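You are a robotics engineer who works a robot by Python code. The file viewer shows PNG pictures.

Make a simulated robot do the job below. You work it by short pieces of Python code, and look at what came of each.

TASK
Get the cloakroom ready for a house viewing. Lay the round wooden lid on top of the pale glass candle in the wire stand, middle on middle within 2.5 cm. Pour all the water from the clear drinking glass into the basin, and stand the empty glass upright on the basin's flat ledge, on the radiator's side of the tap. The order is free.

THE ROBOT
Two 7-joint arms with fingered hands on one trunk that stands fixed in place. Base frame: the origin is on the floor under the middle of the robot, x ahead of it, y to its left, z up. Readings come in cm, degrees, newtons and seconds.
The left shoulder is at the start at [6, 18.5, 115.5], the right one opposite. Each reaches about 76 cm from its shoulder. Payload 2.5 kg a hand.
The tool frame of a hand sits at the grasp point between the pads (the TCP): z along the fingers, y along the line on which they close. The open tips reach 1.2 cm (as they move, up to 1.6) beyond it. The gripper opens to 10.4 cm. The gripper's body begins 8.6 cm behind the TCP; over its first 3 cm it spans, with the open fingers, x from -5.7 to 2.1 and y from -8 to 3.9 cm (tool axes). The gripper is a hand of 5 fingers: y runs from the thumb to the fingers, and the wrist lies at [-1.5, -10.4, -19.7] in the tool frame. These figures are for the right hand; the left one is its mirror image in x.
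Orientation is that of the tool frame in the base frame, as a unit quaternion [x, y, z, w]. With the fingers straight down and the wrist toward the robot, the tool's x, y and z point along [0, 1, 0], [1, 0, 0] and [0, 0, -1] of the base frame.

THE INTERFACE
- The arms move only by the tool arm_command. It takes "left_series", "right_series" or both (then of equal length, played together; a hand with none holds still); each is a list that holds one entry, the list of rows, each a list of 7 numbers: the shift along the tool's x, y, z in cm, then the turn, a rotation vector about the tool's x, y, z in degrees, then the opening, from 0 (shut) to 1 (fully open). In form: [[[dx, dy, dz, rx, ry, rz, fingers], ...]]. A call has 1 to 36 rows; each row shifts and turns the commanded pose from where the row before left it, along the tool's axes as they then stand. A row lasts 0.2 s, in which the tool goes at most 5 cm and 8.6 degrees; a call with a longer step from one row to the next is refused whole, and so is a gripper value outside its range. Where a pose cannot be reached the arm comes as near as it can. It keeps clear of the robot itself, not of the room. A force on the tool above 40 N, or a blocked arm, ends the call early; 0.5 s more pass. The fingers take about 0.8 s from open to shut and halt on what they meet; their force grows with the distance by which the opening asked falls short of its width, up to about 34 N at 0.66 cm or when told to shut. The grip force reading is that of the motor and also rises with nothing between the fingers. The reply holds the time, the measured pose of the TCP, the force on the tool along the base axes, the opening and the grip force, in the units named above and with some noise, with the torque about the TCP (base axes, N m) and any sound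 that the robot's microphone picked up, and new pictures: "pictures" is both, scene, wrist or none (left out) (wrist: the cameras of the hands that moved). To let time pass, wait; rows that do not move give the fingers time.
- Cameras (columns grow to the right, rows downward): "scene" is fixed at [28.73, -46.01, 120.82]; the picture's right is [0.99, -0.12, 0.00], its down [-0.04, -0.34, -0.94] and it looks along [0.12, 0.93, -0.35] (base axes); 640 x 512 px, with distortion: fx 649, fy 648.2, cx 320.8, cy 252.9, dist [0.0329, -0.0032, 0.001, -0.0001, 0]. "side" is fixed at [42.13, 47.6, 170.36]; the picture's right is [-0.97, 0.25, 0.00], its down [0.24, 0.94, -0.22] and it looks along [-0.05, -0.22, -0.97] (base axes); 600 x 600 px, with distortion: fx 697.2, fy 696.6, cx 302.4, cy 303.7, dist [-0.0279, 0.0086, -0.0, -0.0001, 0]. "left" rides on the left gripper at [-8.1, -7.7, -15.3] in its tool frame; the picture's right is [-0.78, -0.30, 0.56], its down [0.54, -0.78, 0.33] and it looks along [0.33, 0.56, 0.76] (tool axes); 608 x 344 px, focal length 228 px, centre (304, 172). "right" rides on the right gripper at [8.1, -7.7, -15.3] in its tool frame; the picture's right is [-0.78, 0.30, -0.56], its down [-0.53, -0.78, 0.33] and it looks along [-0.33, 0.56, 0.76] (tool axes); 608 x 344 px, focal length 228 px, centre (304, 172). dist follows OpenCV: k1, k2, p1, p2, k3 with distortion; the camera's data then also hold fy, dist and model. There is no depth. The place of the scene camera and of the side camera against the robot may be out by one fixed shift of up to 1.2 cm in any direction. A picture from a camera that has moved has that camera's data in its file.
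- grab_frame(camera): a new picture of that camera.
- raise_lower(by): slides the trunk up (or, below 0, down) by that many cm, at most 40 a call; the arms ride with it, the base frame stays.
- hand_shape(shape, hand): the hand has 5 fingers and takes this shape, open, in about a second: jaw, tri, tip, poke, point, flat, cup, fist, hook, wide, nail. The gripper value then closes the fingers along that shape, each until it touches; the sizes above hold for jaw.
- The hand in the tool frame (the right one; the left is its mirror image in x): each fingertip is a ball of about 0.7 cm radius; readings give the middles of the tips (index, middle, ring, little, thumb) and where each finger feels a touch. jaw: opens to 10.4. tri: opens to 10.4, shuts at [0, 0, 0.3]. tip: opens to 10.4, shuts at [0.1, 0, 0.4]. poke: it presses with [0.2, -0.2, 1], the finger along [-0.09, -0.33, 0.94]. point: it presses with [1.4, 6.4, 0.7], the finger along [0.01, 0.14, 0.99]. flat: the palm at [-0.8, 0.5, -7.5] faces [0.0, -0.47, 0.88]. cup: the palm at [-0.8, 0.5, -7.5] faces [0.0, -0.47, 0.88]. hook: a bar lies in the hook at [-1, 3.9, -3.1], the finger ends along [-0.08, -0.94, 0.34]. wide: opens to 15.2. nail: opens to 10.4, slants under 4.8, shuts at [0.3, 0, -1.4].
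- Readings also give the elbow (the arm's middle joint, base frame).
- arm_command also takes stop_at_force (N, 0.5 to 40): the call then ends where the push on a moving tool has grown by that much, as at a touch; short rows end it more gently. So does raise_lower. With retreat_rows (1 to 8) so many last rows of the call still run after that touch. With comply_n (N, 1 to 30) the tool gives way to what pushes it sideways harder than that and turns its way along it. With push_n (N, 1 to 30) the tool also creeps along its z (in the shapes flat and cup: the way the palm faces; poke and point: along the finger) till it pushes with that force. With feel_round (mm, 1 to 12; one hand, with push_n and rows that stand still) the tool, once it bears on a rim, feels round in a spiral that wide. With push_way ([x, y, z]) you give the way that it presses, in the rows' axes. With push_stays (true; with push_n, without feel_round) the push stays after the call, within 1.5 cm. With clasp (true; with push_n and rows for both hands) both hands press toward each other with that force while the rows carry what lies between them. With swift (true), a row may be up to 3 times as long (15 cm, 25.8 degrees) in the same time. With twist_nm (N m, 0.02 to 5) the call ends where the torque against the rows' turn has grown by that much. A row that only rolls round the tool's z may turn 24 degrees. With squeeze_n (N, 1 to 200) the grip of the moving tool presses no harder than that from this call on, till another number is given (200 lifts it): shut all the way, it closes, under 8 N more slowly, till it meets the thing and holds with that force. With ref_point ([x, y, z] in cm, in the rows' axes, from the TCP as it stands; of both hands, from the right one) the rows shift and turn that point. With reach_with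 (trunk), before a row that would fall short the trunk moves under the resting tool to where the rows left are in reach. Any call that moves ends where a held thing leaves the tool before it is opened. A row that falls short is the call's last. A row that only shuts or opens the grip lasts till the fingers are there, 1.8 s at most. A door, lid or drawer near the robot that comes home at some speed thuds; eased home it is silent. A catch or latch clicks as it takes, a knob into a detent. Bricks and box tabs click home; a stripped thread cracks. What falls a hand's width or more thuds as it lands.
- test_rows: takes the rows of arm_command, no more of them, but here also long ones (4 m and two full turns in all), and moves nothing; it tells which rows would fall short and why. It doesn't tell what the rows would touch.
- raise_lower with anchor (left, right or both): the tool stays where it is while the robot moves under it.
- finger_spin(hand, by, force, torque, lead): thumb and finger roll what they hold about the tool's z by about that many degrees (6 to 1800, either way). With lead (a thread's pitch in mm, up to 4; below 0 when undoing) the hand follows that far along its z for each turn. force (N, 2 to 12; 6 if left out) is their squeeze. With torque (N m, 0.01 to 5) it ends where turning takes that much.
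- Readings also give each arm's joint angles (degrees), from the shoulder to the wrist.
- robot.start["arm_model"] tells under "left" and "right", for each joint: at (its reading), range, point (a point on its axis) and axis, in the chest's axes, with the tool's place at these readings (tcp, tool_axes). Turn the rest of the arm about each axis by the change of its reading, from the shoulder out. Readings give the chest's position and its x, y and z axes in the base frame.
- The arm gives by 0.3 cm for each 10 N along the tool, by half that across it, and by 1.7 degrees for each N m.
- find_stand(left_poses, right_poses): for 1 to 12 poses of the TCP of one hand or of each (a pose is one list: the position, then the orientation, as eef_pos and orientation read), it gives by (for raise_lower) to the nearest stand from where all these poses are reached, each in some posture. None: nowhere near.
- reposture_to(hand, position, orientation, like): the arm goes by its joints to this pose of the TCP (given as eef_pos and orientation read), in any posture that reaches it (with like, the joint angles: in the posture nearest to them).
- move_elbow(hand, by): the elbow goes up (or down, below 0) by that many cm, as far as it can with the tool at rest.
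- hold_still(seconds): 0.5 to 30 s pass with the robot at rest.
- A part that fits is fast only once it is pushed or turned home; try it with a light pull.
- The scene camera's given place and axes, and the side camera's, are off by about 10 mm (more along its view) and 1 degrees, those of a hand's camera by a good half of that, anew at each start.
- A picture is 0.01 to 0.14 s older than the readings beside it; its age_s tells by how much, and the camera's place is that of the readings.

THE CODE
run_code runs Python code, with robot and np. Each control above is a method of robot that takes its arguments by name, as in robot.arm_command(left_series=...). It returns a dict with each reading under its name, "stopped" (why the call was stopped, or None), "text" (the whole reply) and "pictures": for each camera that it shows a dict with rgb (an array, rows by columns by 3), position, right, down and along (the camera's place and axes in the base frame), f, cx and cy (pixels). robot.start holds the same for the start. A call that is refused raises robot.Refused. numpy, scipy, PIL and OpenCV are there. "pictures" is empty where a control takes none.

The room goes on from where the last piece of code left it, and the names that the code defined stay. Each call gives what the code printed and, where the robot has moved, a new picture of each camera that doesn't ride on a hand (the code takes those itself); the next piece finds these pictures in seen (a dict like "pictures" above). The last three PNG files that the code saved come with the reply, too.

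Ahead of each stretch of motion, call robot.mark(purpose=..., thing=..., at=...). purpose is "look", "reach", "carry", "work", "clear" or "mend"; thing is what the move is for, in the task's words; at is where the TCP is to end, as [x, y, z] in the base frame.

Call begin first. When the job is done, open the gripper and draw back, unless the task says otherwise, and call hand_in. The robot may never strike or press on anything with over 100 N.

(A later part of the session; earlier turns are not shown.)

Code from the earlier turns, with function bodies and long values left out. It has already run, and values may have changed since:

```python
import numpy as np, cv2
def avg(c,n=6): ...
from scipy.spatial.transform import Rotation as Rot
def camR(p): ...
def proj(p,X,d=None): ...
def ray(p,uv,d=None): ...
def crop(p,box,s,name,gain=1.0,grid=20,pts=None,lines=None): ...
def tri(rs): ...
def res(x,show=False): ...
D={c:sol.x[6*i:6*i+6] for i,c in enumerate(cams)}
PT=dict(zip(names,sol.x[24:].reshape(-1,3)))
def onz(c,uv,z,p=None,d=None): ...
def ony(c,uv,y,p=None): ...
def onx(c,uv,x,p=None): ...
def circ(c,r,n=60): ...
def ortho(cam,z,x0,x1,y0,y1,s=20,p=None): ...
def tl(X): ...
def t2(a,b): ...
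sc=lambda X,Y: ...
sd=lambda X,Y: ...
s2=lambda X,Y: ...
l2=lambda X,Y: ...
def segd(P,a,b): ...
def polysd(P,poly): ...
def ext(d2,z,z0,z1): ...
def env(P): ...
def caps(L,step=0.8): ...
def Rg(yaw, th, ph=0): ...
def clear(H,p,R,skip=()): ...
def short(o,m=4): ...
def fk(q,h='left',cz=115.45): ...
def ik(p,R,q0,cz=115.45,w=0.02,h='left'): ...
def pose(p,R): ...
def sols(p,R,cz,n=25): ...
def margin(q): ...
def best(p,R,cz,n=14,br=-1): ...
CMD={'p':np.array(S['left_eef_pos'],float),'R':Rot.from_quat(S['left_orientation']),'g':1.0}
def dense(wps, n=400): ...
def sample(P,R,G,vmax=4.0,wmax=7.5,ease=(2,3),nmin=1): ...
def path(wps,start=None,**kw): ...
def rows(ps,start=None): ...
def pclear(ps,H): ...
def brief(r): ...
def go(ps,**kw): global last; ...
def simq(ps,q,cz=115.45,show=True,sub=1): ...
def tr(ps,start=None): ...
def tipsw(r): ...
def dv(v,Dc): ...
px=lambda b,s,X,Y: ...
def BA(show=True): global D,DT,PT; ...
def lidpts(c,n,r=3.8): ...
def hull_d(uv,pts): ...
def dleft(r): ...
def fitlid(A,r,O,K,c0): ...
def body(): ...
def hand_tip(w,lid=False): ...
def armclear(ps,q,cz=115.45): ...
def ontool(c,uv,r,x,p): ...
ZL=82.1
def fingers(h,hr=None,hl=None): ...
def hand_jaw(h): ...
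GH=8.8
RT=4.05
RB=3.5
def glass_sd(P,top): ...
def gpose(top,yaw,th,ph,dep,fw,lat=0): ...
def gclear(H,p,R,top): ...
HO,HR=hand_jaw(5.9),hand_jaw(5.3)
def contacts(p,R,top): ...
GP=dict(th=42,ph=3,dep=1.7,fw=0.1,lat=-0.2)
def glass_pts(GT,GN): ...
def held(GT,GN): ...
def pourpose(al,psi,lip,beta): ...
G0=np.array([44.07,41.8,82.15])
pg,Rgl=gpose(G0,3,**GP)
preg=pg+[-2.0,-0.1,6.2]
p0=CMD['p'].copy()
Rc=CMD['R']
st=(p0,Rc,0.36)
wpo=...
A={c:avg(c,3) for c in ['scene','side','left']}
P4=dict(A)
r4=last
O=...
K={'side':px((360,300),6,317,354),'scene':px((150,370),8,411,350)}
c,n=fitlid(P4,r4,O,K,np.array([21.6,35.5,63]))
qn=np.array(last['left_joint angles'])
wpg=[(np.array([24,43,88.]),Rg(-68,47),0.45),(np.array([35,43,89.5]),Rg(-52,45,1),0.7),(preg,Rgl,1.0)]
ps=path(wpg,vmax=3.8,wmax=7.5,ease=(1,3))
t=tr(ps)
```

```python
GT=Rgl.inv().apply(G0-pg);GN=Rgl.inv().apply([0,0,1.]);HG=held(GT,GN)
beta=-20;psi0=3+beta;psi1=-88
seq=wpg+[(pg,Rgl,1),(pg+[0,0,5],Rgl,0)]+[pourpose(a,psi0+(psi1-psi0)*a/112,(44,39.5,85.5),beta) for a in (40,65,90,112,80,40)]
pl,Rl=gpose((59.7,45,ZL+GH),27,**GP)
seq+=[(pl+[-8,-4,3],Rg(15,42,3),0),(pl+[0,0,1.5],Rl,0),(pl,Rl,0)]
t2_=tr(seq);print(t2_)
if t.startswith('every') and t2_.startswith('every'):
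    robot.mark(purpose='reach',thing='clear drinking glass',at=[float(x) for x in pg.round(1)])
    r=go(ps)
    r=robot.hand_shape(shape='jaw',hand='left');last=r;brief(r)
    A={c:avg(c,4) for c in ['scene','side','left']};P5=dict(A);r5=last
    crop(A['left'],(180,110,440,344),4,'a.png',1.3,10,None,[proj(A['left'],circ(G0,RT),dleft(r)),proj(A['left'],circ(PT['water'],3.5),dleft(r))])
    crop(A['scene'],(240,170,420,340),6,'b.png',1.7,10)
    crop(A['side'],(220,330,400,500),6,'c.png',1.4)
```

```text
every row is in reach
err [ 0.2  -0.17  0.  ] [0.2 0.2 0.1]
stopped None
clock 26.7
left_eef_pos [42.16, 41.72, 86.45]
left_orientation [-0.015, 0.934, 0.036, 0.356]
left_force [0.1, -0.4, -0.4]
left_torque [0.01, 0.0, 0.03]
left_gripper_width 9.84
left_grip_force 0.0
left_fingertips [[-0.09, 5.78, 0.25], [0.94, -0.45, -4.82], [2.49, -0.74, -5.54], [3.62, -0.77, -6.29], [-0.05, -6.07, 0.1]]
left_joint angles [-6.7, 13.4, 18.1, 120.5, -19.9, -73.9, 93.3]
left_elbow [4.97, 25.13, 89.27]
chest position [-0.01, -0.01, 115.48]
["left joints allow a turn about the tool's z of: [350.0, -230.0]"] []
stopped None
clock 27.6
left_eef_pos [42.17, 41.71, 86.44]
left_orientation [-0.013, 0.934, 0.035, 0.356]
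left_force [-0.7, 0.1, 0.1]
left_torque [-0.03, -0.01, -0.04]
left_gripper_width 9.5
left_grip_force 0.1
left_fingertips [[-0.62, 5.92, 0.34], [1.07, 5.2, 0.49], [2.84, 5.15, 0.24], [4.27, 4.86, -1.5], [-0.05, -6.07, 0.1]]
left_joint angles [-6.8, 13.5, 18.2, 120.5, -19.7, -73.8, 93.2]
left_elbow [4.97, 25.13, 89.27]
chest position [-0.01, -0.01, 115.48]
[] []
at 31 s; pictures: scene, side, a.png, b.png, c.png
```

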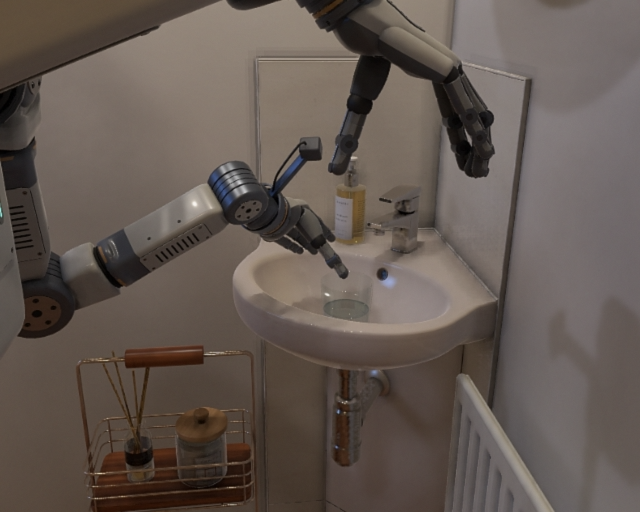

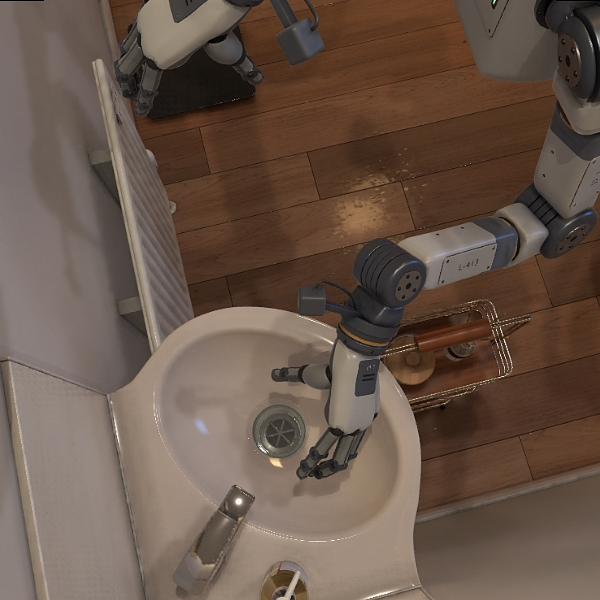

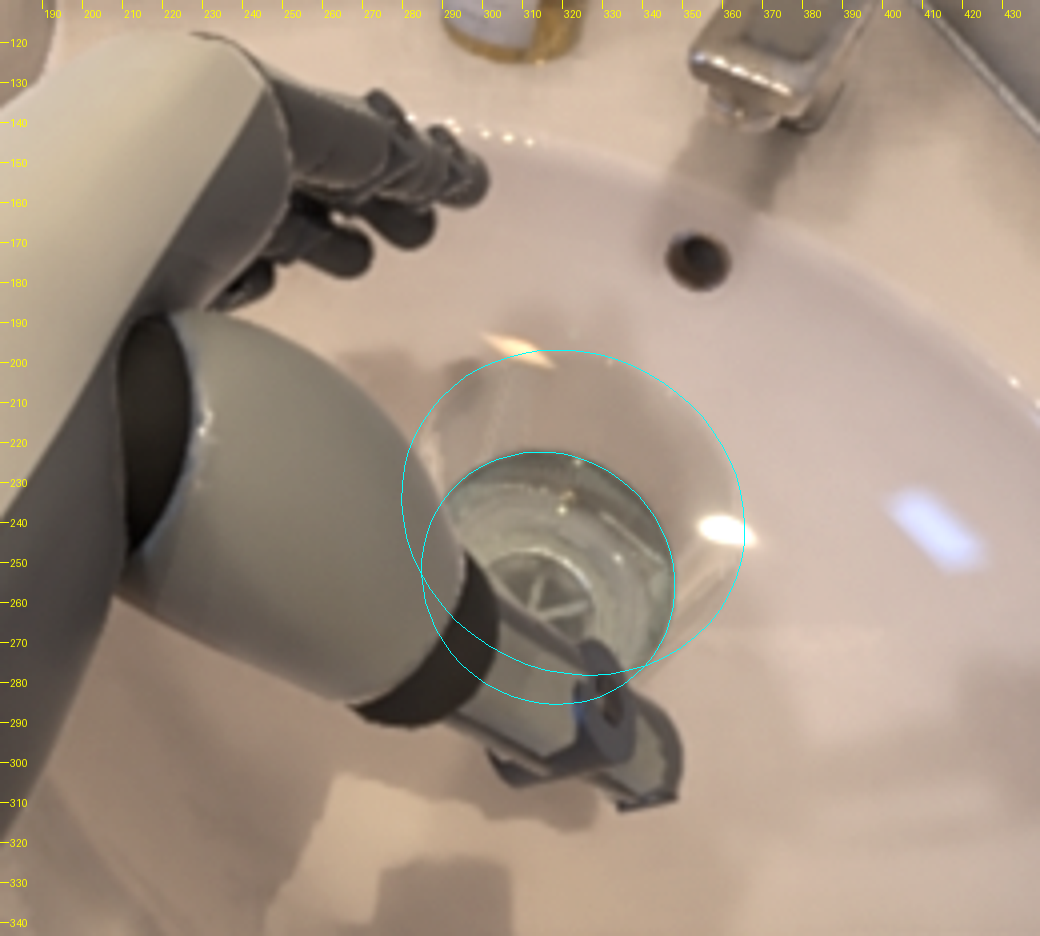

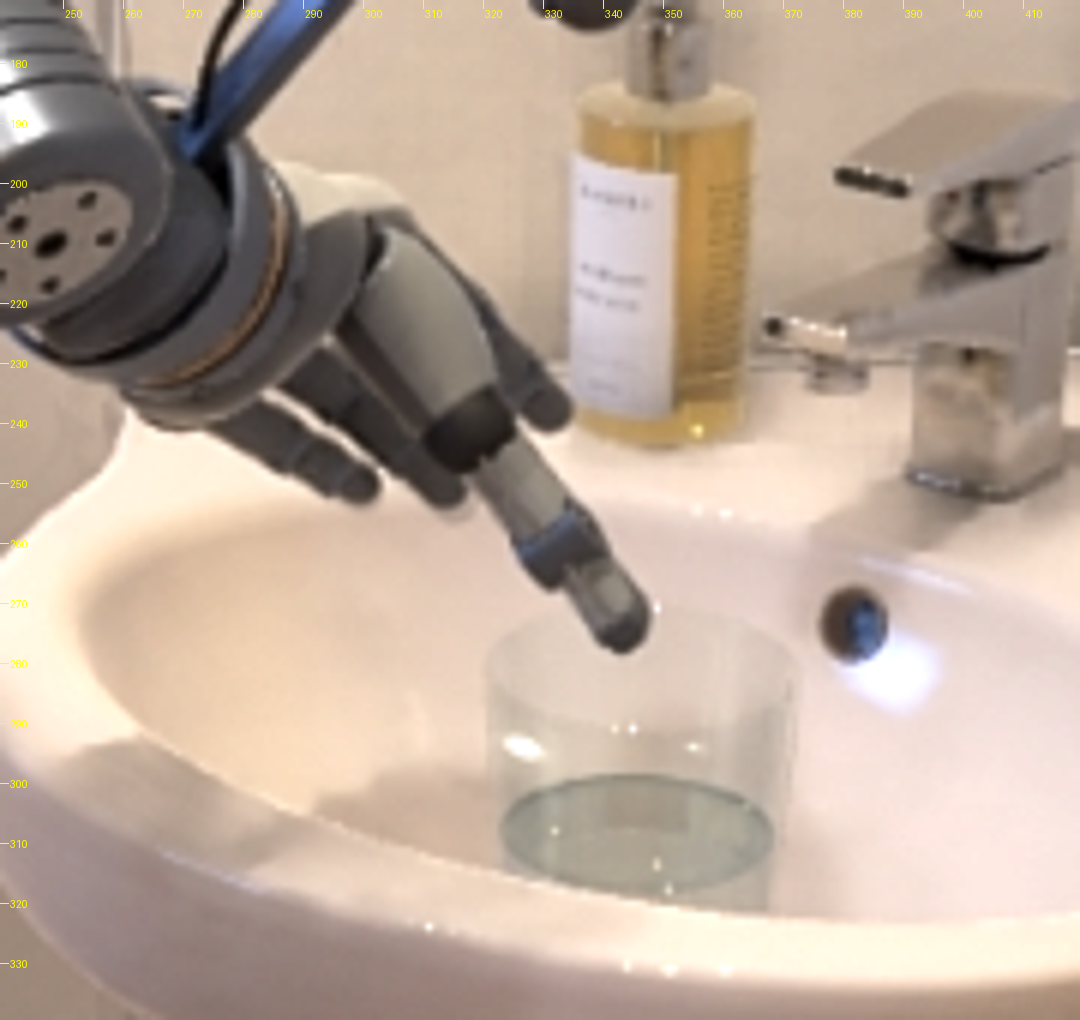

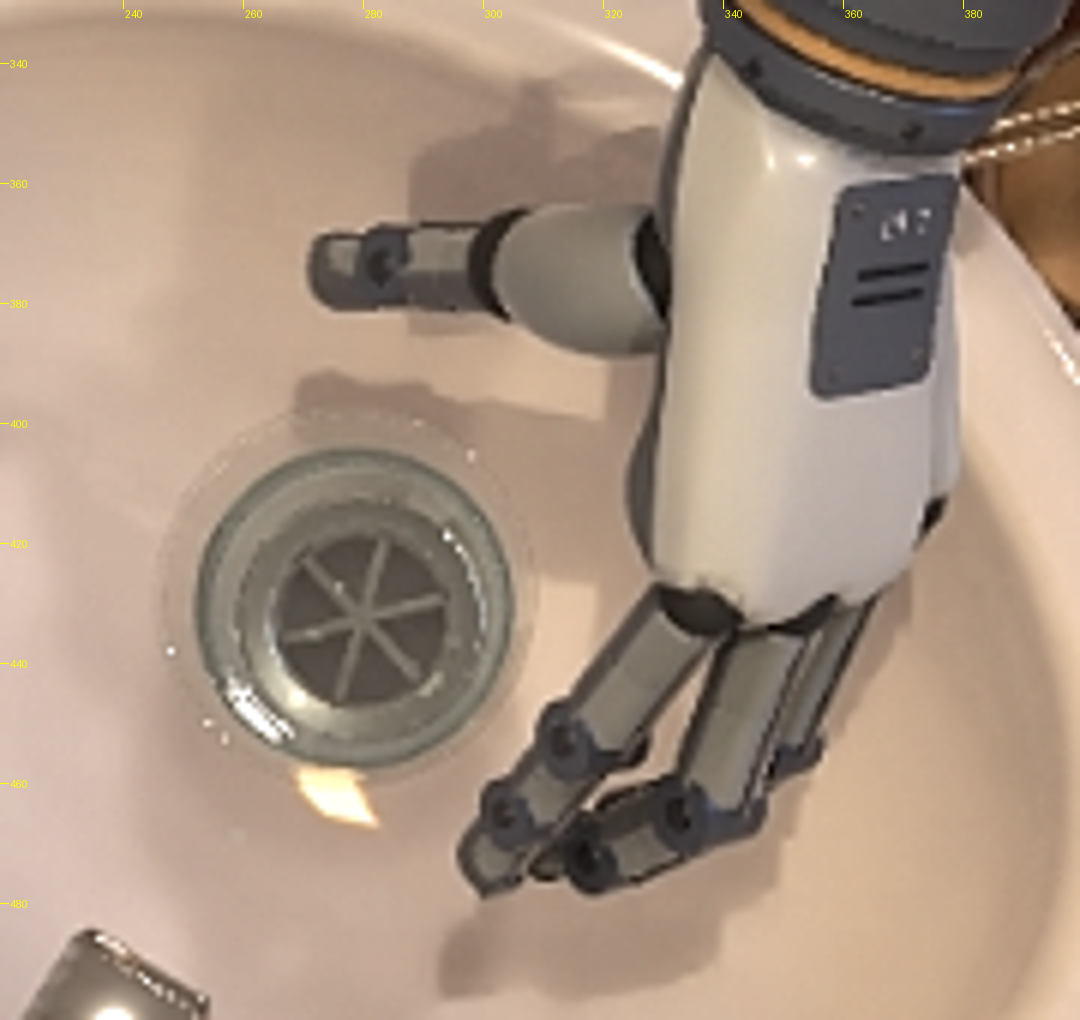

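```python
for n,X,Y,x in [('thIP',383,265,-.85),('thMP',490,265,-0.3),('iPIP',565,740,-1.65),('iDIP',507,815,-1.35),('mPIP',683,815,0.3),('mDIP',590,860,0.35),('mPIP2',745,815,1.6),('rPIP',797,755,2.8),('itip',492,858,-.6),('thtip',343,268,0),('knuck',770,632,0.5)]:
    print(n,ontool('side',px((220,330),6,X,Y),r5,x,P5['side']))
off=CMD['p']-np.array(last['left_eef_pos']);print(off)
tg=pg+off*0.6
ps=path([(tg+[-0.7,-0.05,2.6],Rgl,1.0),(tg,Rgl,1.0)],vmax=1.6,ease=(1,2))
print(len(ps),[min(gclear(HO,p-off*0.6,R,G0).values()) for p,R,g in ps],pclear(ps,HO))
r=go(ps,stop_at_force=5)
A={c:avg(c,4) for c in ['scene','side','left']};P6=dict(A);r6=last
crop(A['left'],(180,110,440,344),4,'a.png',1.3,10,None,[proj(A['left'],circ(G0,RT),dleft(r)),proj(A['left'],circ(PT['water'],3.5),dleft(r))])
crop(A['scene'],(240,190,420,360),6,'b.png',1.7,10)
crop(A['side'],(220,330,400,500),6,'c.png',1.4)
```

```text
thIP [-0.85 -5.51 -2.03]
thMP [-0.3  -4.63 -4.37]
iPIP [-1.65  4.51 -3.92]
iDIP [-1.35  5.4  -1.43]
mPIP [ 0.3   6.43 -4.35]
mDIP [ 0.35  6.62 -1.47]
mPIP2 [ 1.6   6.75 -4.63]
rPIP [ 2.8   5.95 -5.26]
itip [-0.6   6.    0.18]
thtip [ 0.   -6.09  0.08]
knuck [ 0.5   3.85 -7.79]
[-0.21033014  0.18449231  0.01      ]
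6 [2.82, 1.68, 0.96, 0.66, 0.44, 0.32] basin:2.0(ring2@5)
err [ 0.16 -0.25 -0.16] [ 0.2  0.2 -0.2]
stopped None
clock 35.8
left_eef_pos [43.99, 41.86, 80.1]
left_orientation [-0.013, 0.934, 0.035, 0.356]
left_force [-0.2, -0.1, -0.8]
left_torque [0.01, 0.0, -0.04]
left_gripper_width 9.7
left_grip_force 0.0
left_fingertips [[-0.62, 5.92, 0.34], [1.11, 5.96, 0.39], [2.82, 5.91, -0.03], [4.31, 5.55, -1.84], [-0.05, -6.07, 0.1]]
left_joint angles [-5.9, 11.3, 15.7, 106.5, -25.4, -61.4, 100.1]
left_elbow [5.35, 24.23, 89.15]
chest position [-0.04, -0.1, 115.51]
["left joints allow a turn about the tool's z of: [340.0, -220.0]"] []
at 39 s; pictures: scene, side, a.png, b.png, c.png
```

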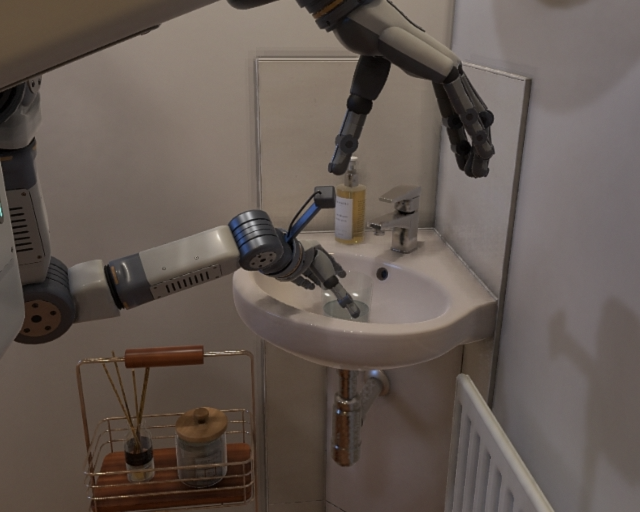

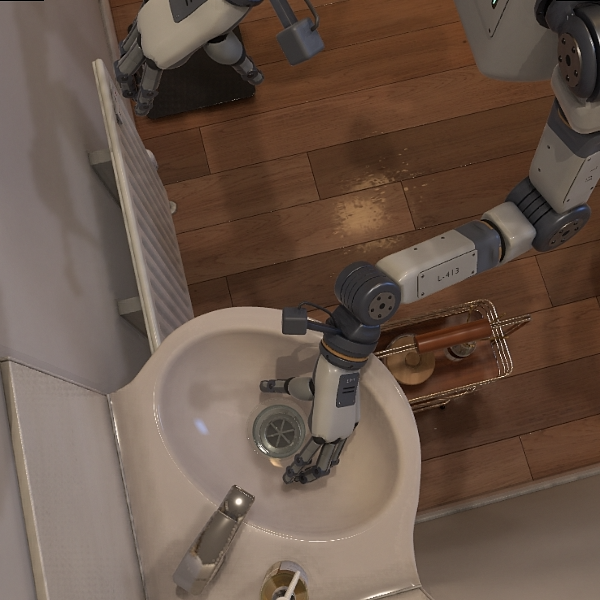

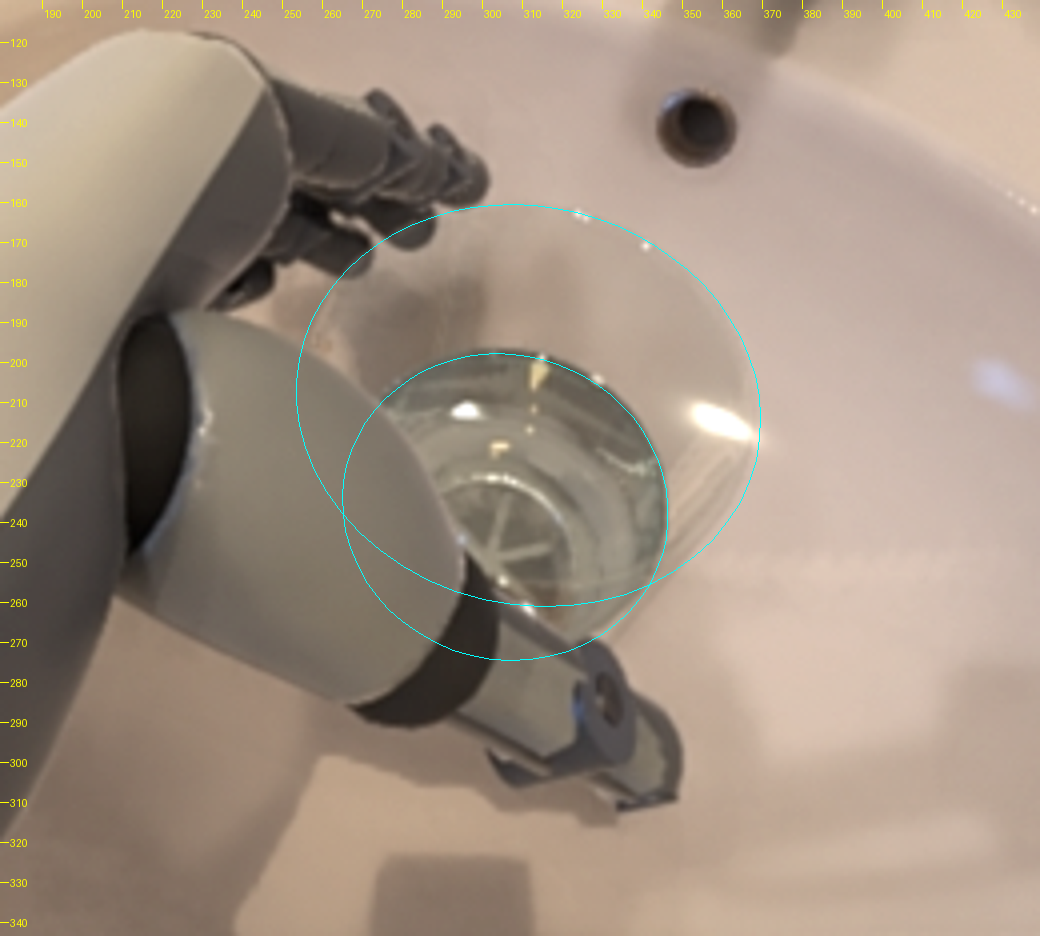

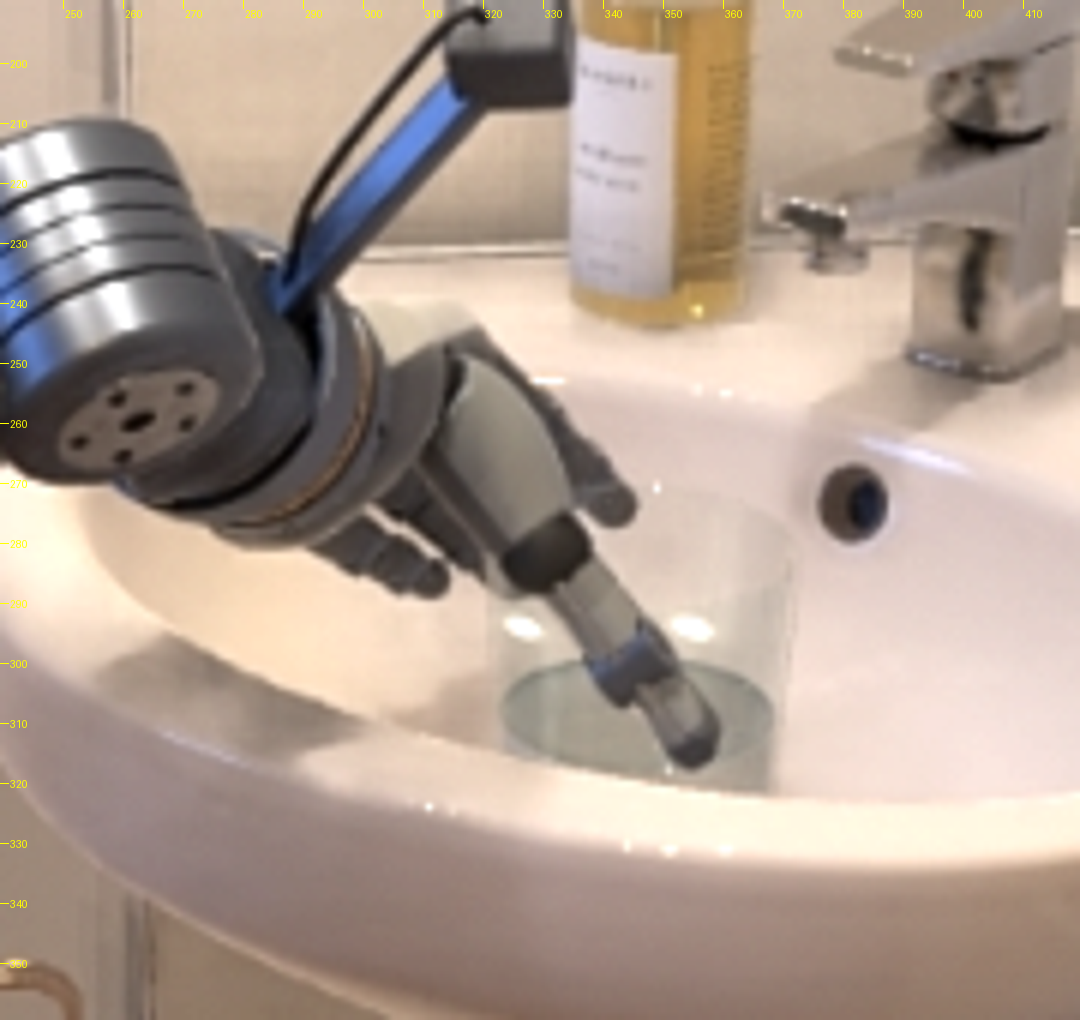

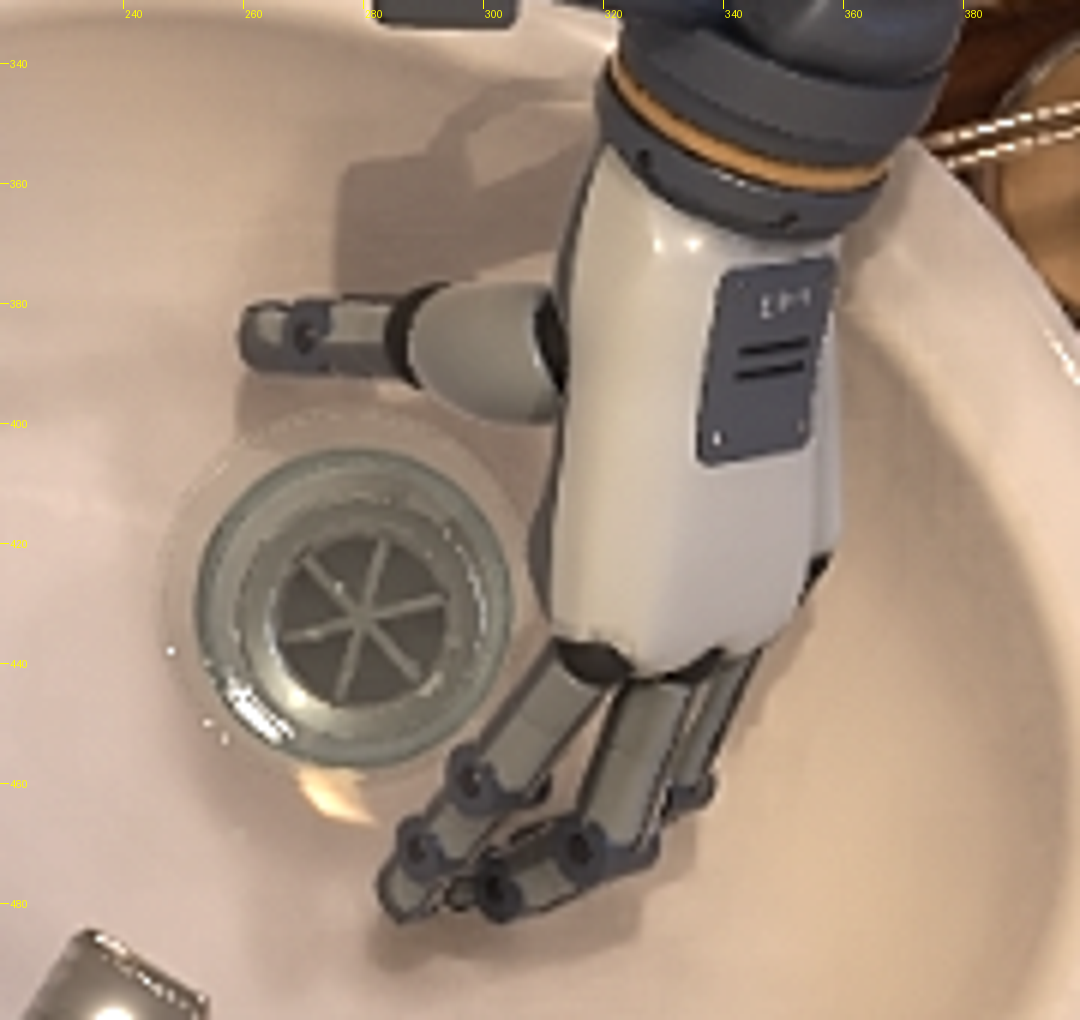

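```python
r=go([(CMD['p'],Rgl,0.0),(CMD['p'],Rgl,0.0)],squeeze_n=22)
A={c:avg(c,4) for c in ['scene','side','left']};P7=dict(A);r7=last
crop(A['left'],(180,110,440,344),4,'a.png',1.3,10,None,[proj(A['left'],circ(G0,RT),dleft(r)),proj(A['left'],circ(PT['water'],3.5),dleft(r))])
crop(A['scene'],(270,230,400,340),8,'b.png',1.7,10,None,[proj(A['scene'],circ(G0,RT),D['scene'])])
crop(A['side'],(220,350,370,500),7,'c.png',1.4,10,None,[proj(A['side'],circ(G0,RT),D['side'])])
```

```text
err [ 0.16 -0.28 -0.16] [ 0.2  0.1 -0.2]
stopped None
clock 42.7
left_eef_pos [43.99, 41.83, 80.1]
left_orientation [-0.013, 0.933, 0.035, 0.357]
left_force [-0.2, -1.6, 0.2]
left_torque [-0.02, 0.0, -0.06]
left_gripper_width 6.96
left_grip_force 22.5
left_fingertips [[-0.66, 4.26, 0.32], [1.05, 4.32, 0.43], [2.86, 3.8, -0.01], [4.28, 4.0, -1.21], [-0.08, -4.26, 0.25]]
left_joint angles [-6.0, 11.3, 15.7, 106.5, -25.4, -61.4, 100.1]
left_elbow [5.36, 24.08, 88.93]
chest position [-0.04, -0.11, 115.51]
["left joints allow a turn about the tool's z of: [340.0, -220.0]"] ['left_touch: [[-0.54, 3.77, 0.35], [1.07, 3.84, 0.31], -, -, [0.0, -3.79, 0.28]]']
at 43 s; pictures: scene, side, a.png, b.png, c.png
```

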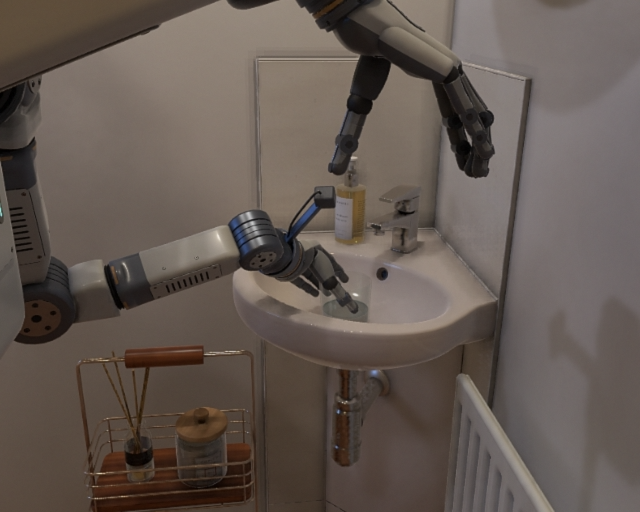

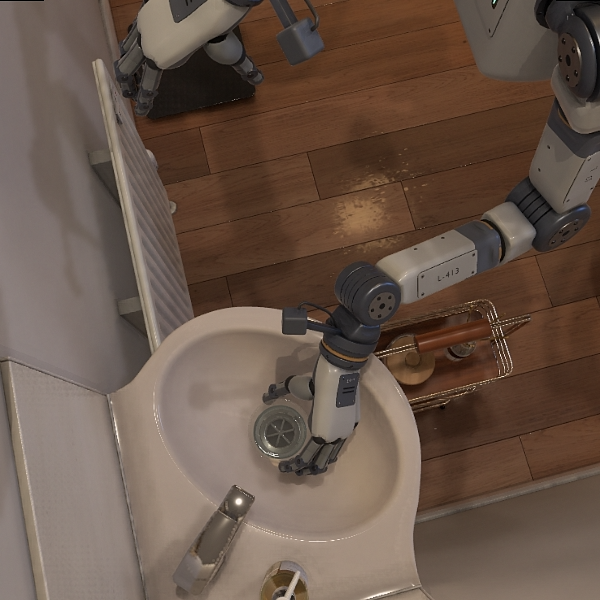

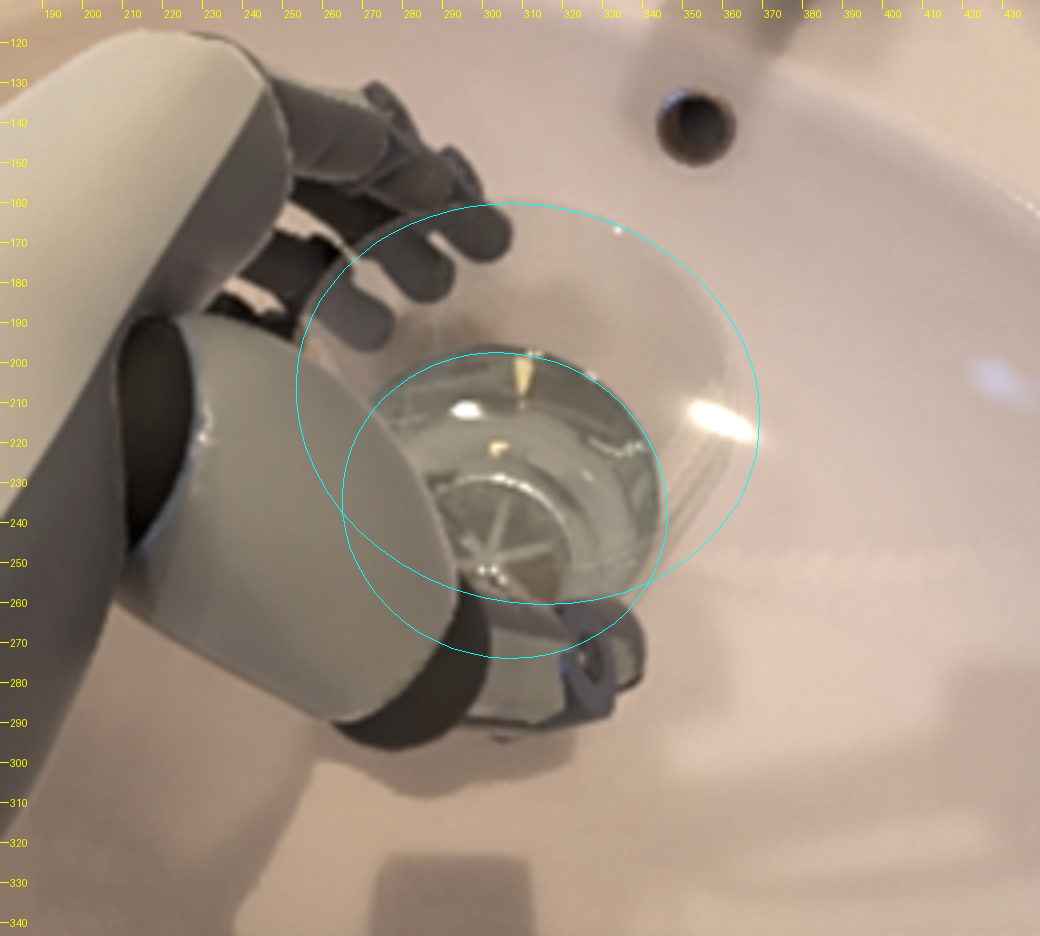

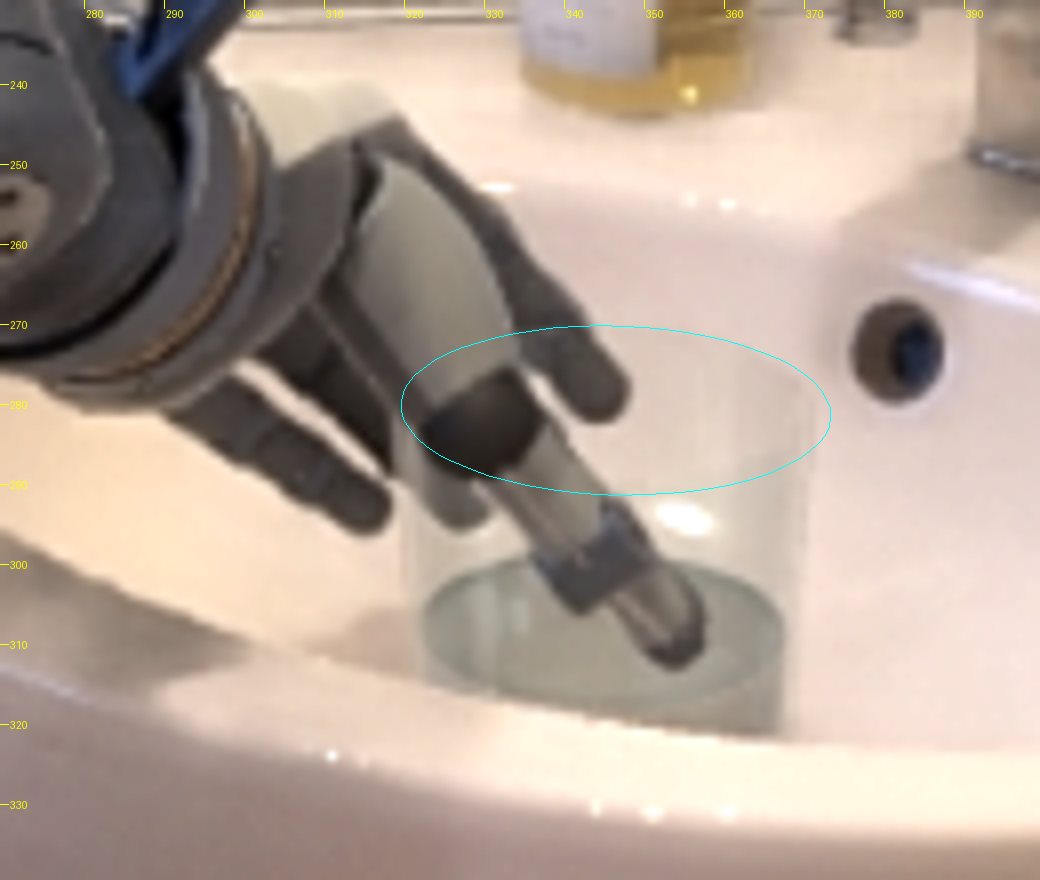

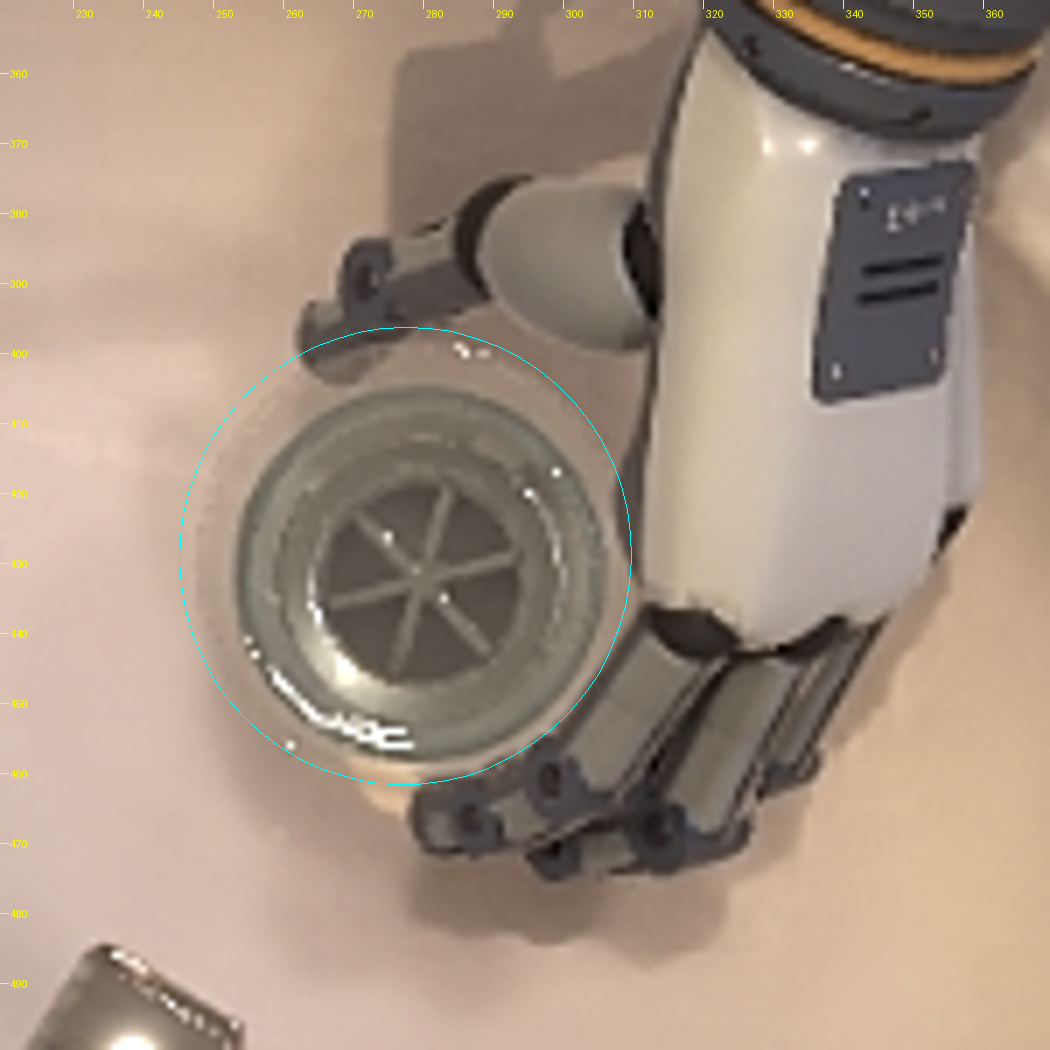

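```python
robot.mark(purpose='work',thing='clear drinking glass (pour the water into the basin)',at=[44.0,43.0,90.0])
ps=path([(CMD['p']+[-0.3,0.2,4.2],Rgl,0)],vmax=1.5,ease=(2,1))
r=go(ps)
A={c:avg(c,4) for c in ['scene','side','left']};P8=dict(A);r8=last
R7=Rot.from_quat(r7['left_orientation']);GT=R7.inv().apply(G0+[-0.2,0.1,0]-r7['left_eef_pos']);GN=R7.inv().apply([0,0,1.])
def gl_lines(pic,d,r,GT,GN):
    R=Rot.from_quat(r['left_orientation']);p=np.array(r['left_eef_pos'])
    u=np.cross(GN,[0,1,0]);u/=np.linalg.norm(u);v=np.cross(GN,u);t=np.linspace(0,2*np.pi,60);C=np.outer(np.cos(t),u)+np.outer(np.sin(t),v)
    return [proj(pic,p+R.apply(GT+C*RT),d),proj(pic,p+R.apply(GT-GN*GH+C*RB),d)]
crop(A['left'],(180,110,440,344),4,'a.png',1.3,10,None,gl_lines(A['left'],dleft(r),r,GT,GN))
crop(A['scene'],(270,220,400,330),8,'b.png',1.7,10,None,gl_lines(A['scene'],D['scene'],r,GT,GN))
crop(A['side'],(220,350,370,500),7,'c.png',1.4,10,None,gl_lines(A['side'],D['side'],r,GT,GN))
```

```text
err [ 0.07 -0.15  0.07] [ 0.2  0.2 -0.2]
stopped None
clock 44.1
left_eef_pos [43.6, 42.16, 84.53]
left_orientation [-0.013, 0.934, 0.035, 0.356]
left_force [-0.5, 0.3, -3.7]
left_torque [0.01, -0.02, 0.0]
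left_gripper_width 6.61
left_grip_force 22.0
left_fingertips [[-0.66, 4.26, 0.32], [1.05, 4.32, 0.43], [2.77, 3.74, -0.02], [4.29, 3.93, -1.16], [0.12, -4.18, 0.39]]
left_joint angles [-5.1, 13.5, 17.0, 114.5, -21.1, -69.9, 95.3]
left_elbow [5.59, 25.31, 89.23]
chest position [-0.06, 0.1, 115.51]
["left joints allow a turn about the tool's z of: [340.0, -230.0]"] ['left_touch: [[-0.55, 3.88, 0.31], [1.09, 3.79, 0.34], [2.61, 3.14, 0.02], -, [0.12, -3.8, 0.36]]']
at 44 s; pictures: scene, side, a.png, b.png, c.png
```

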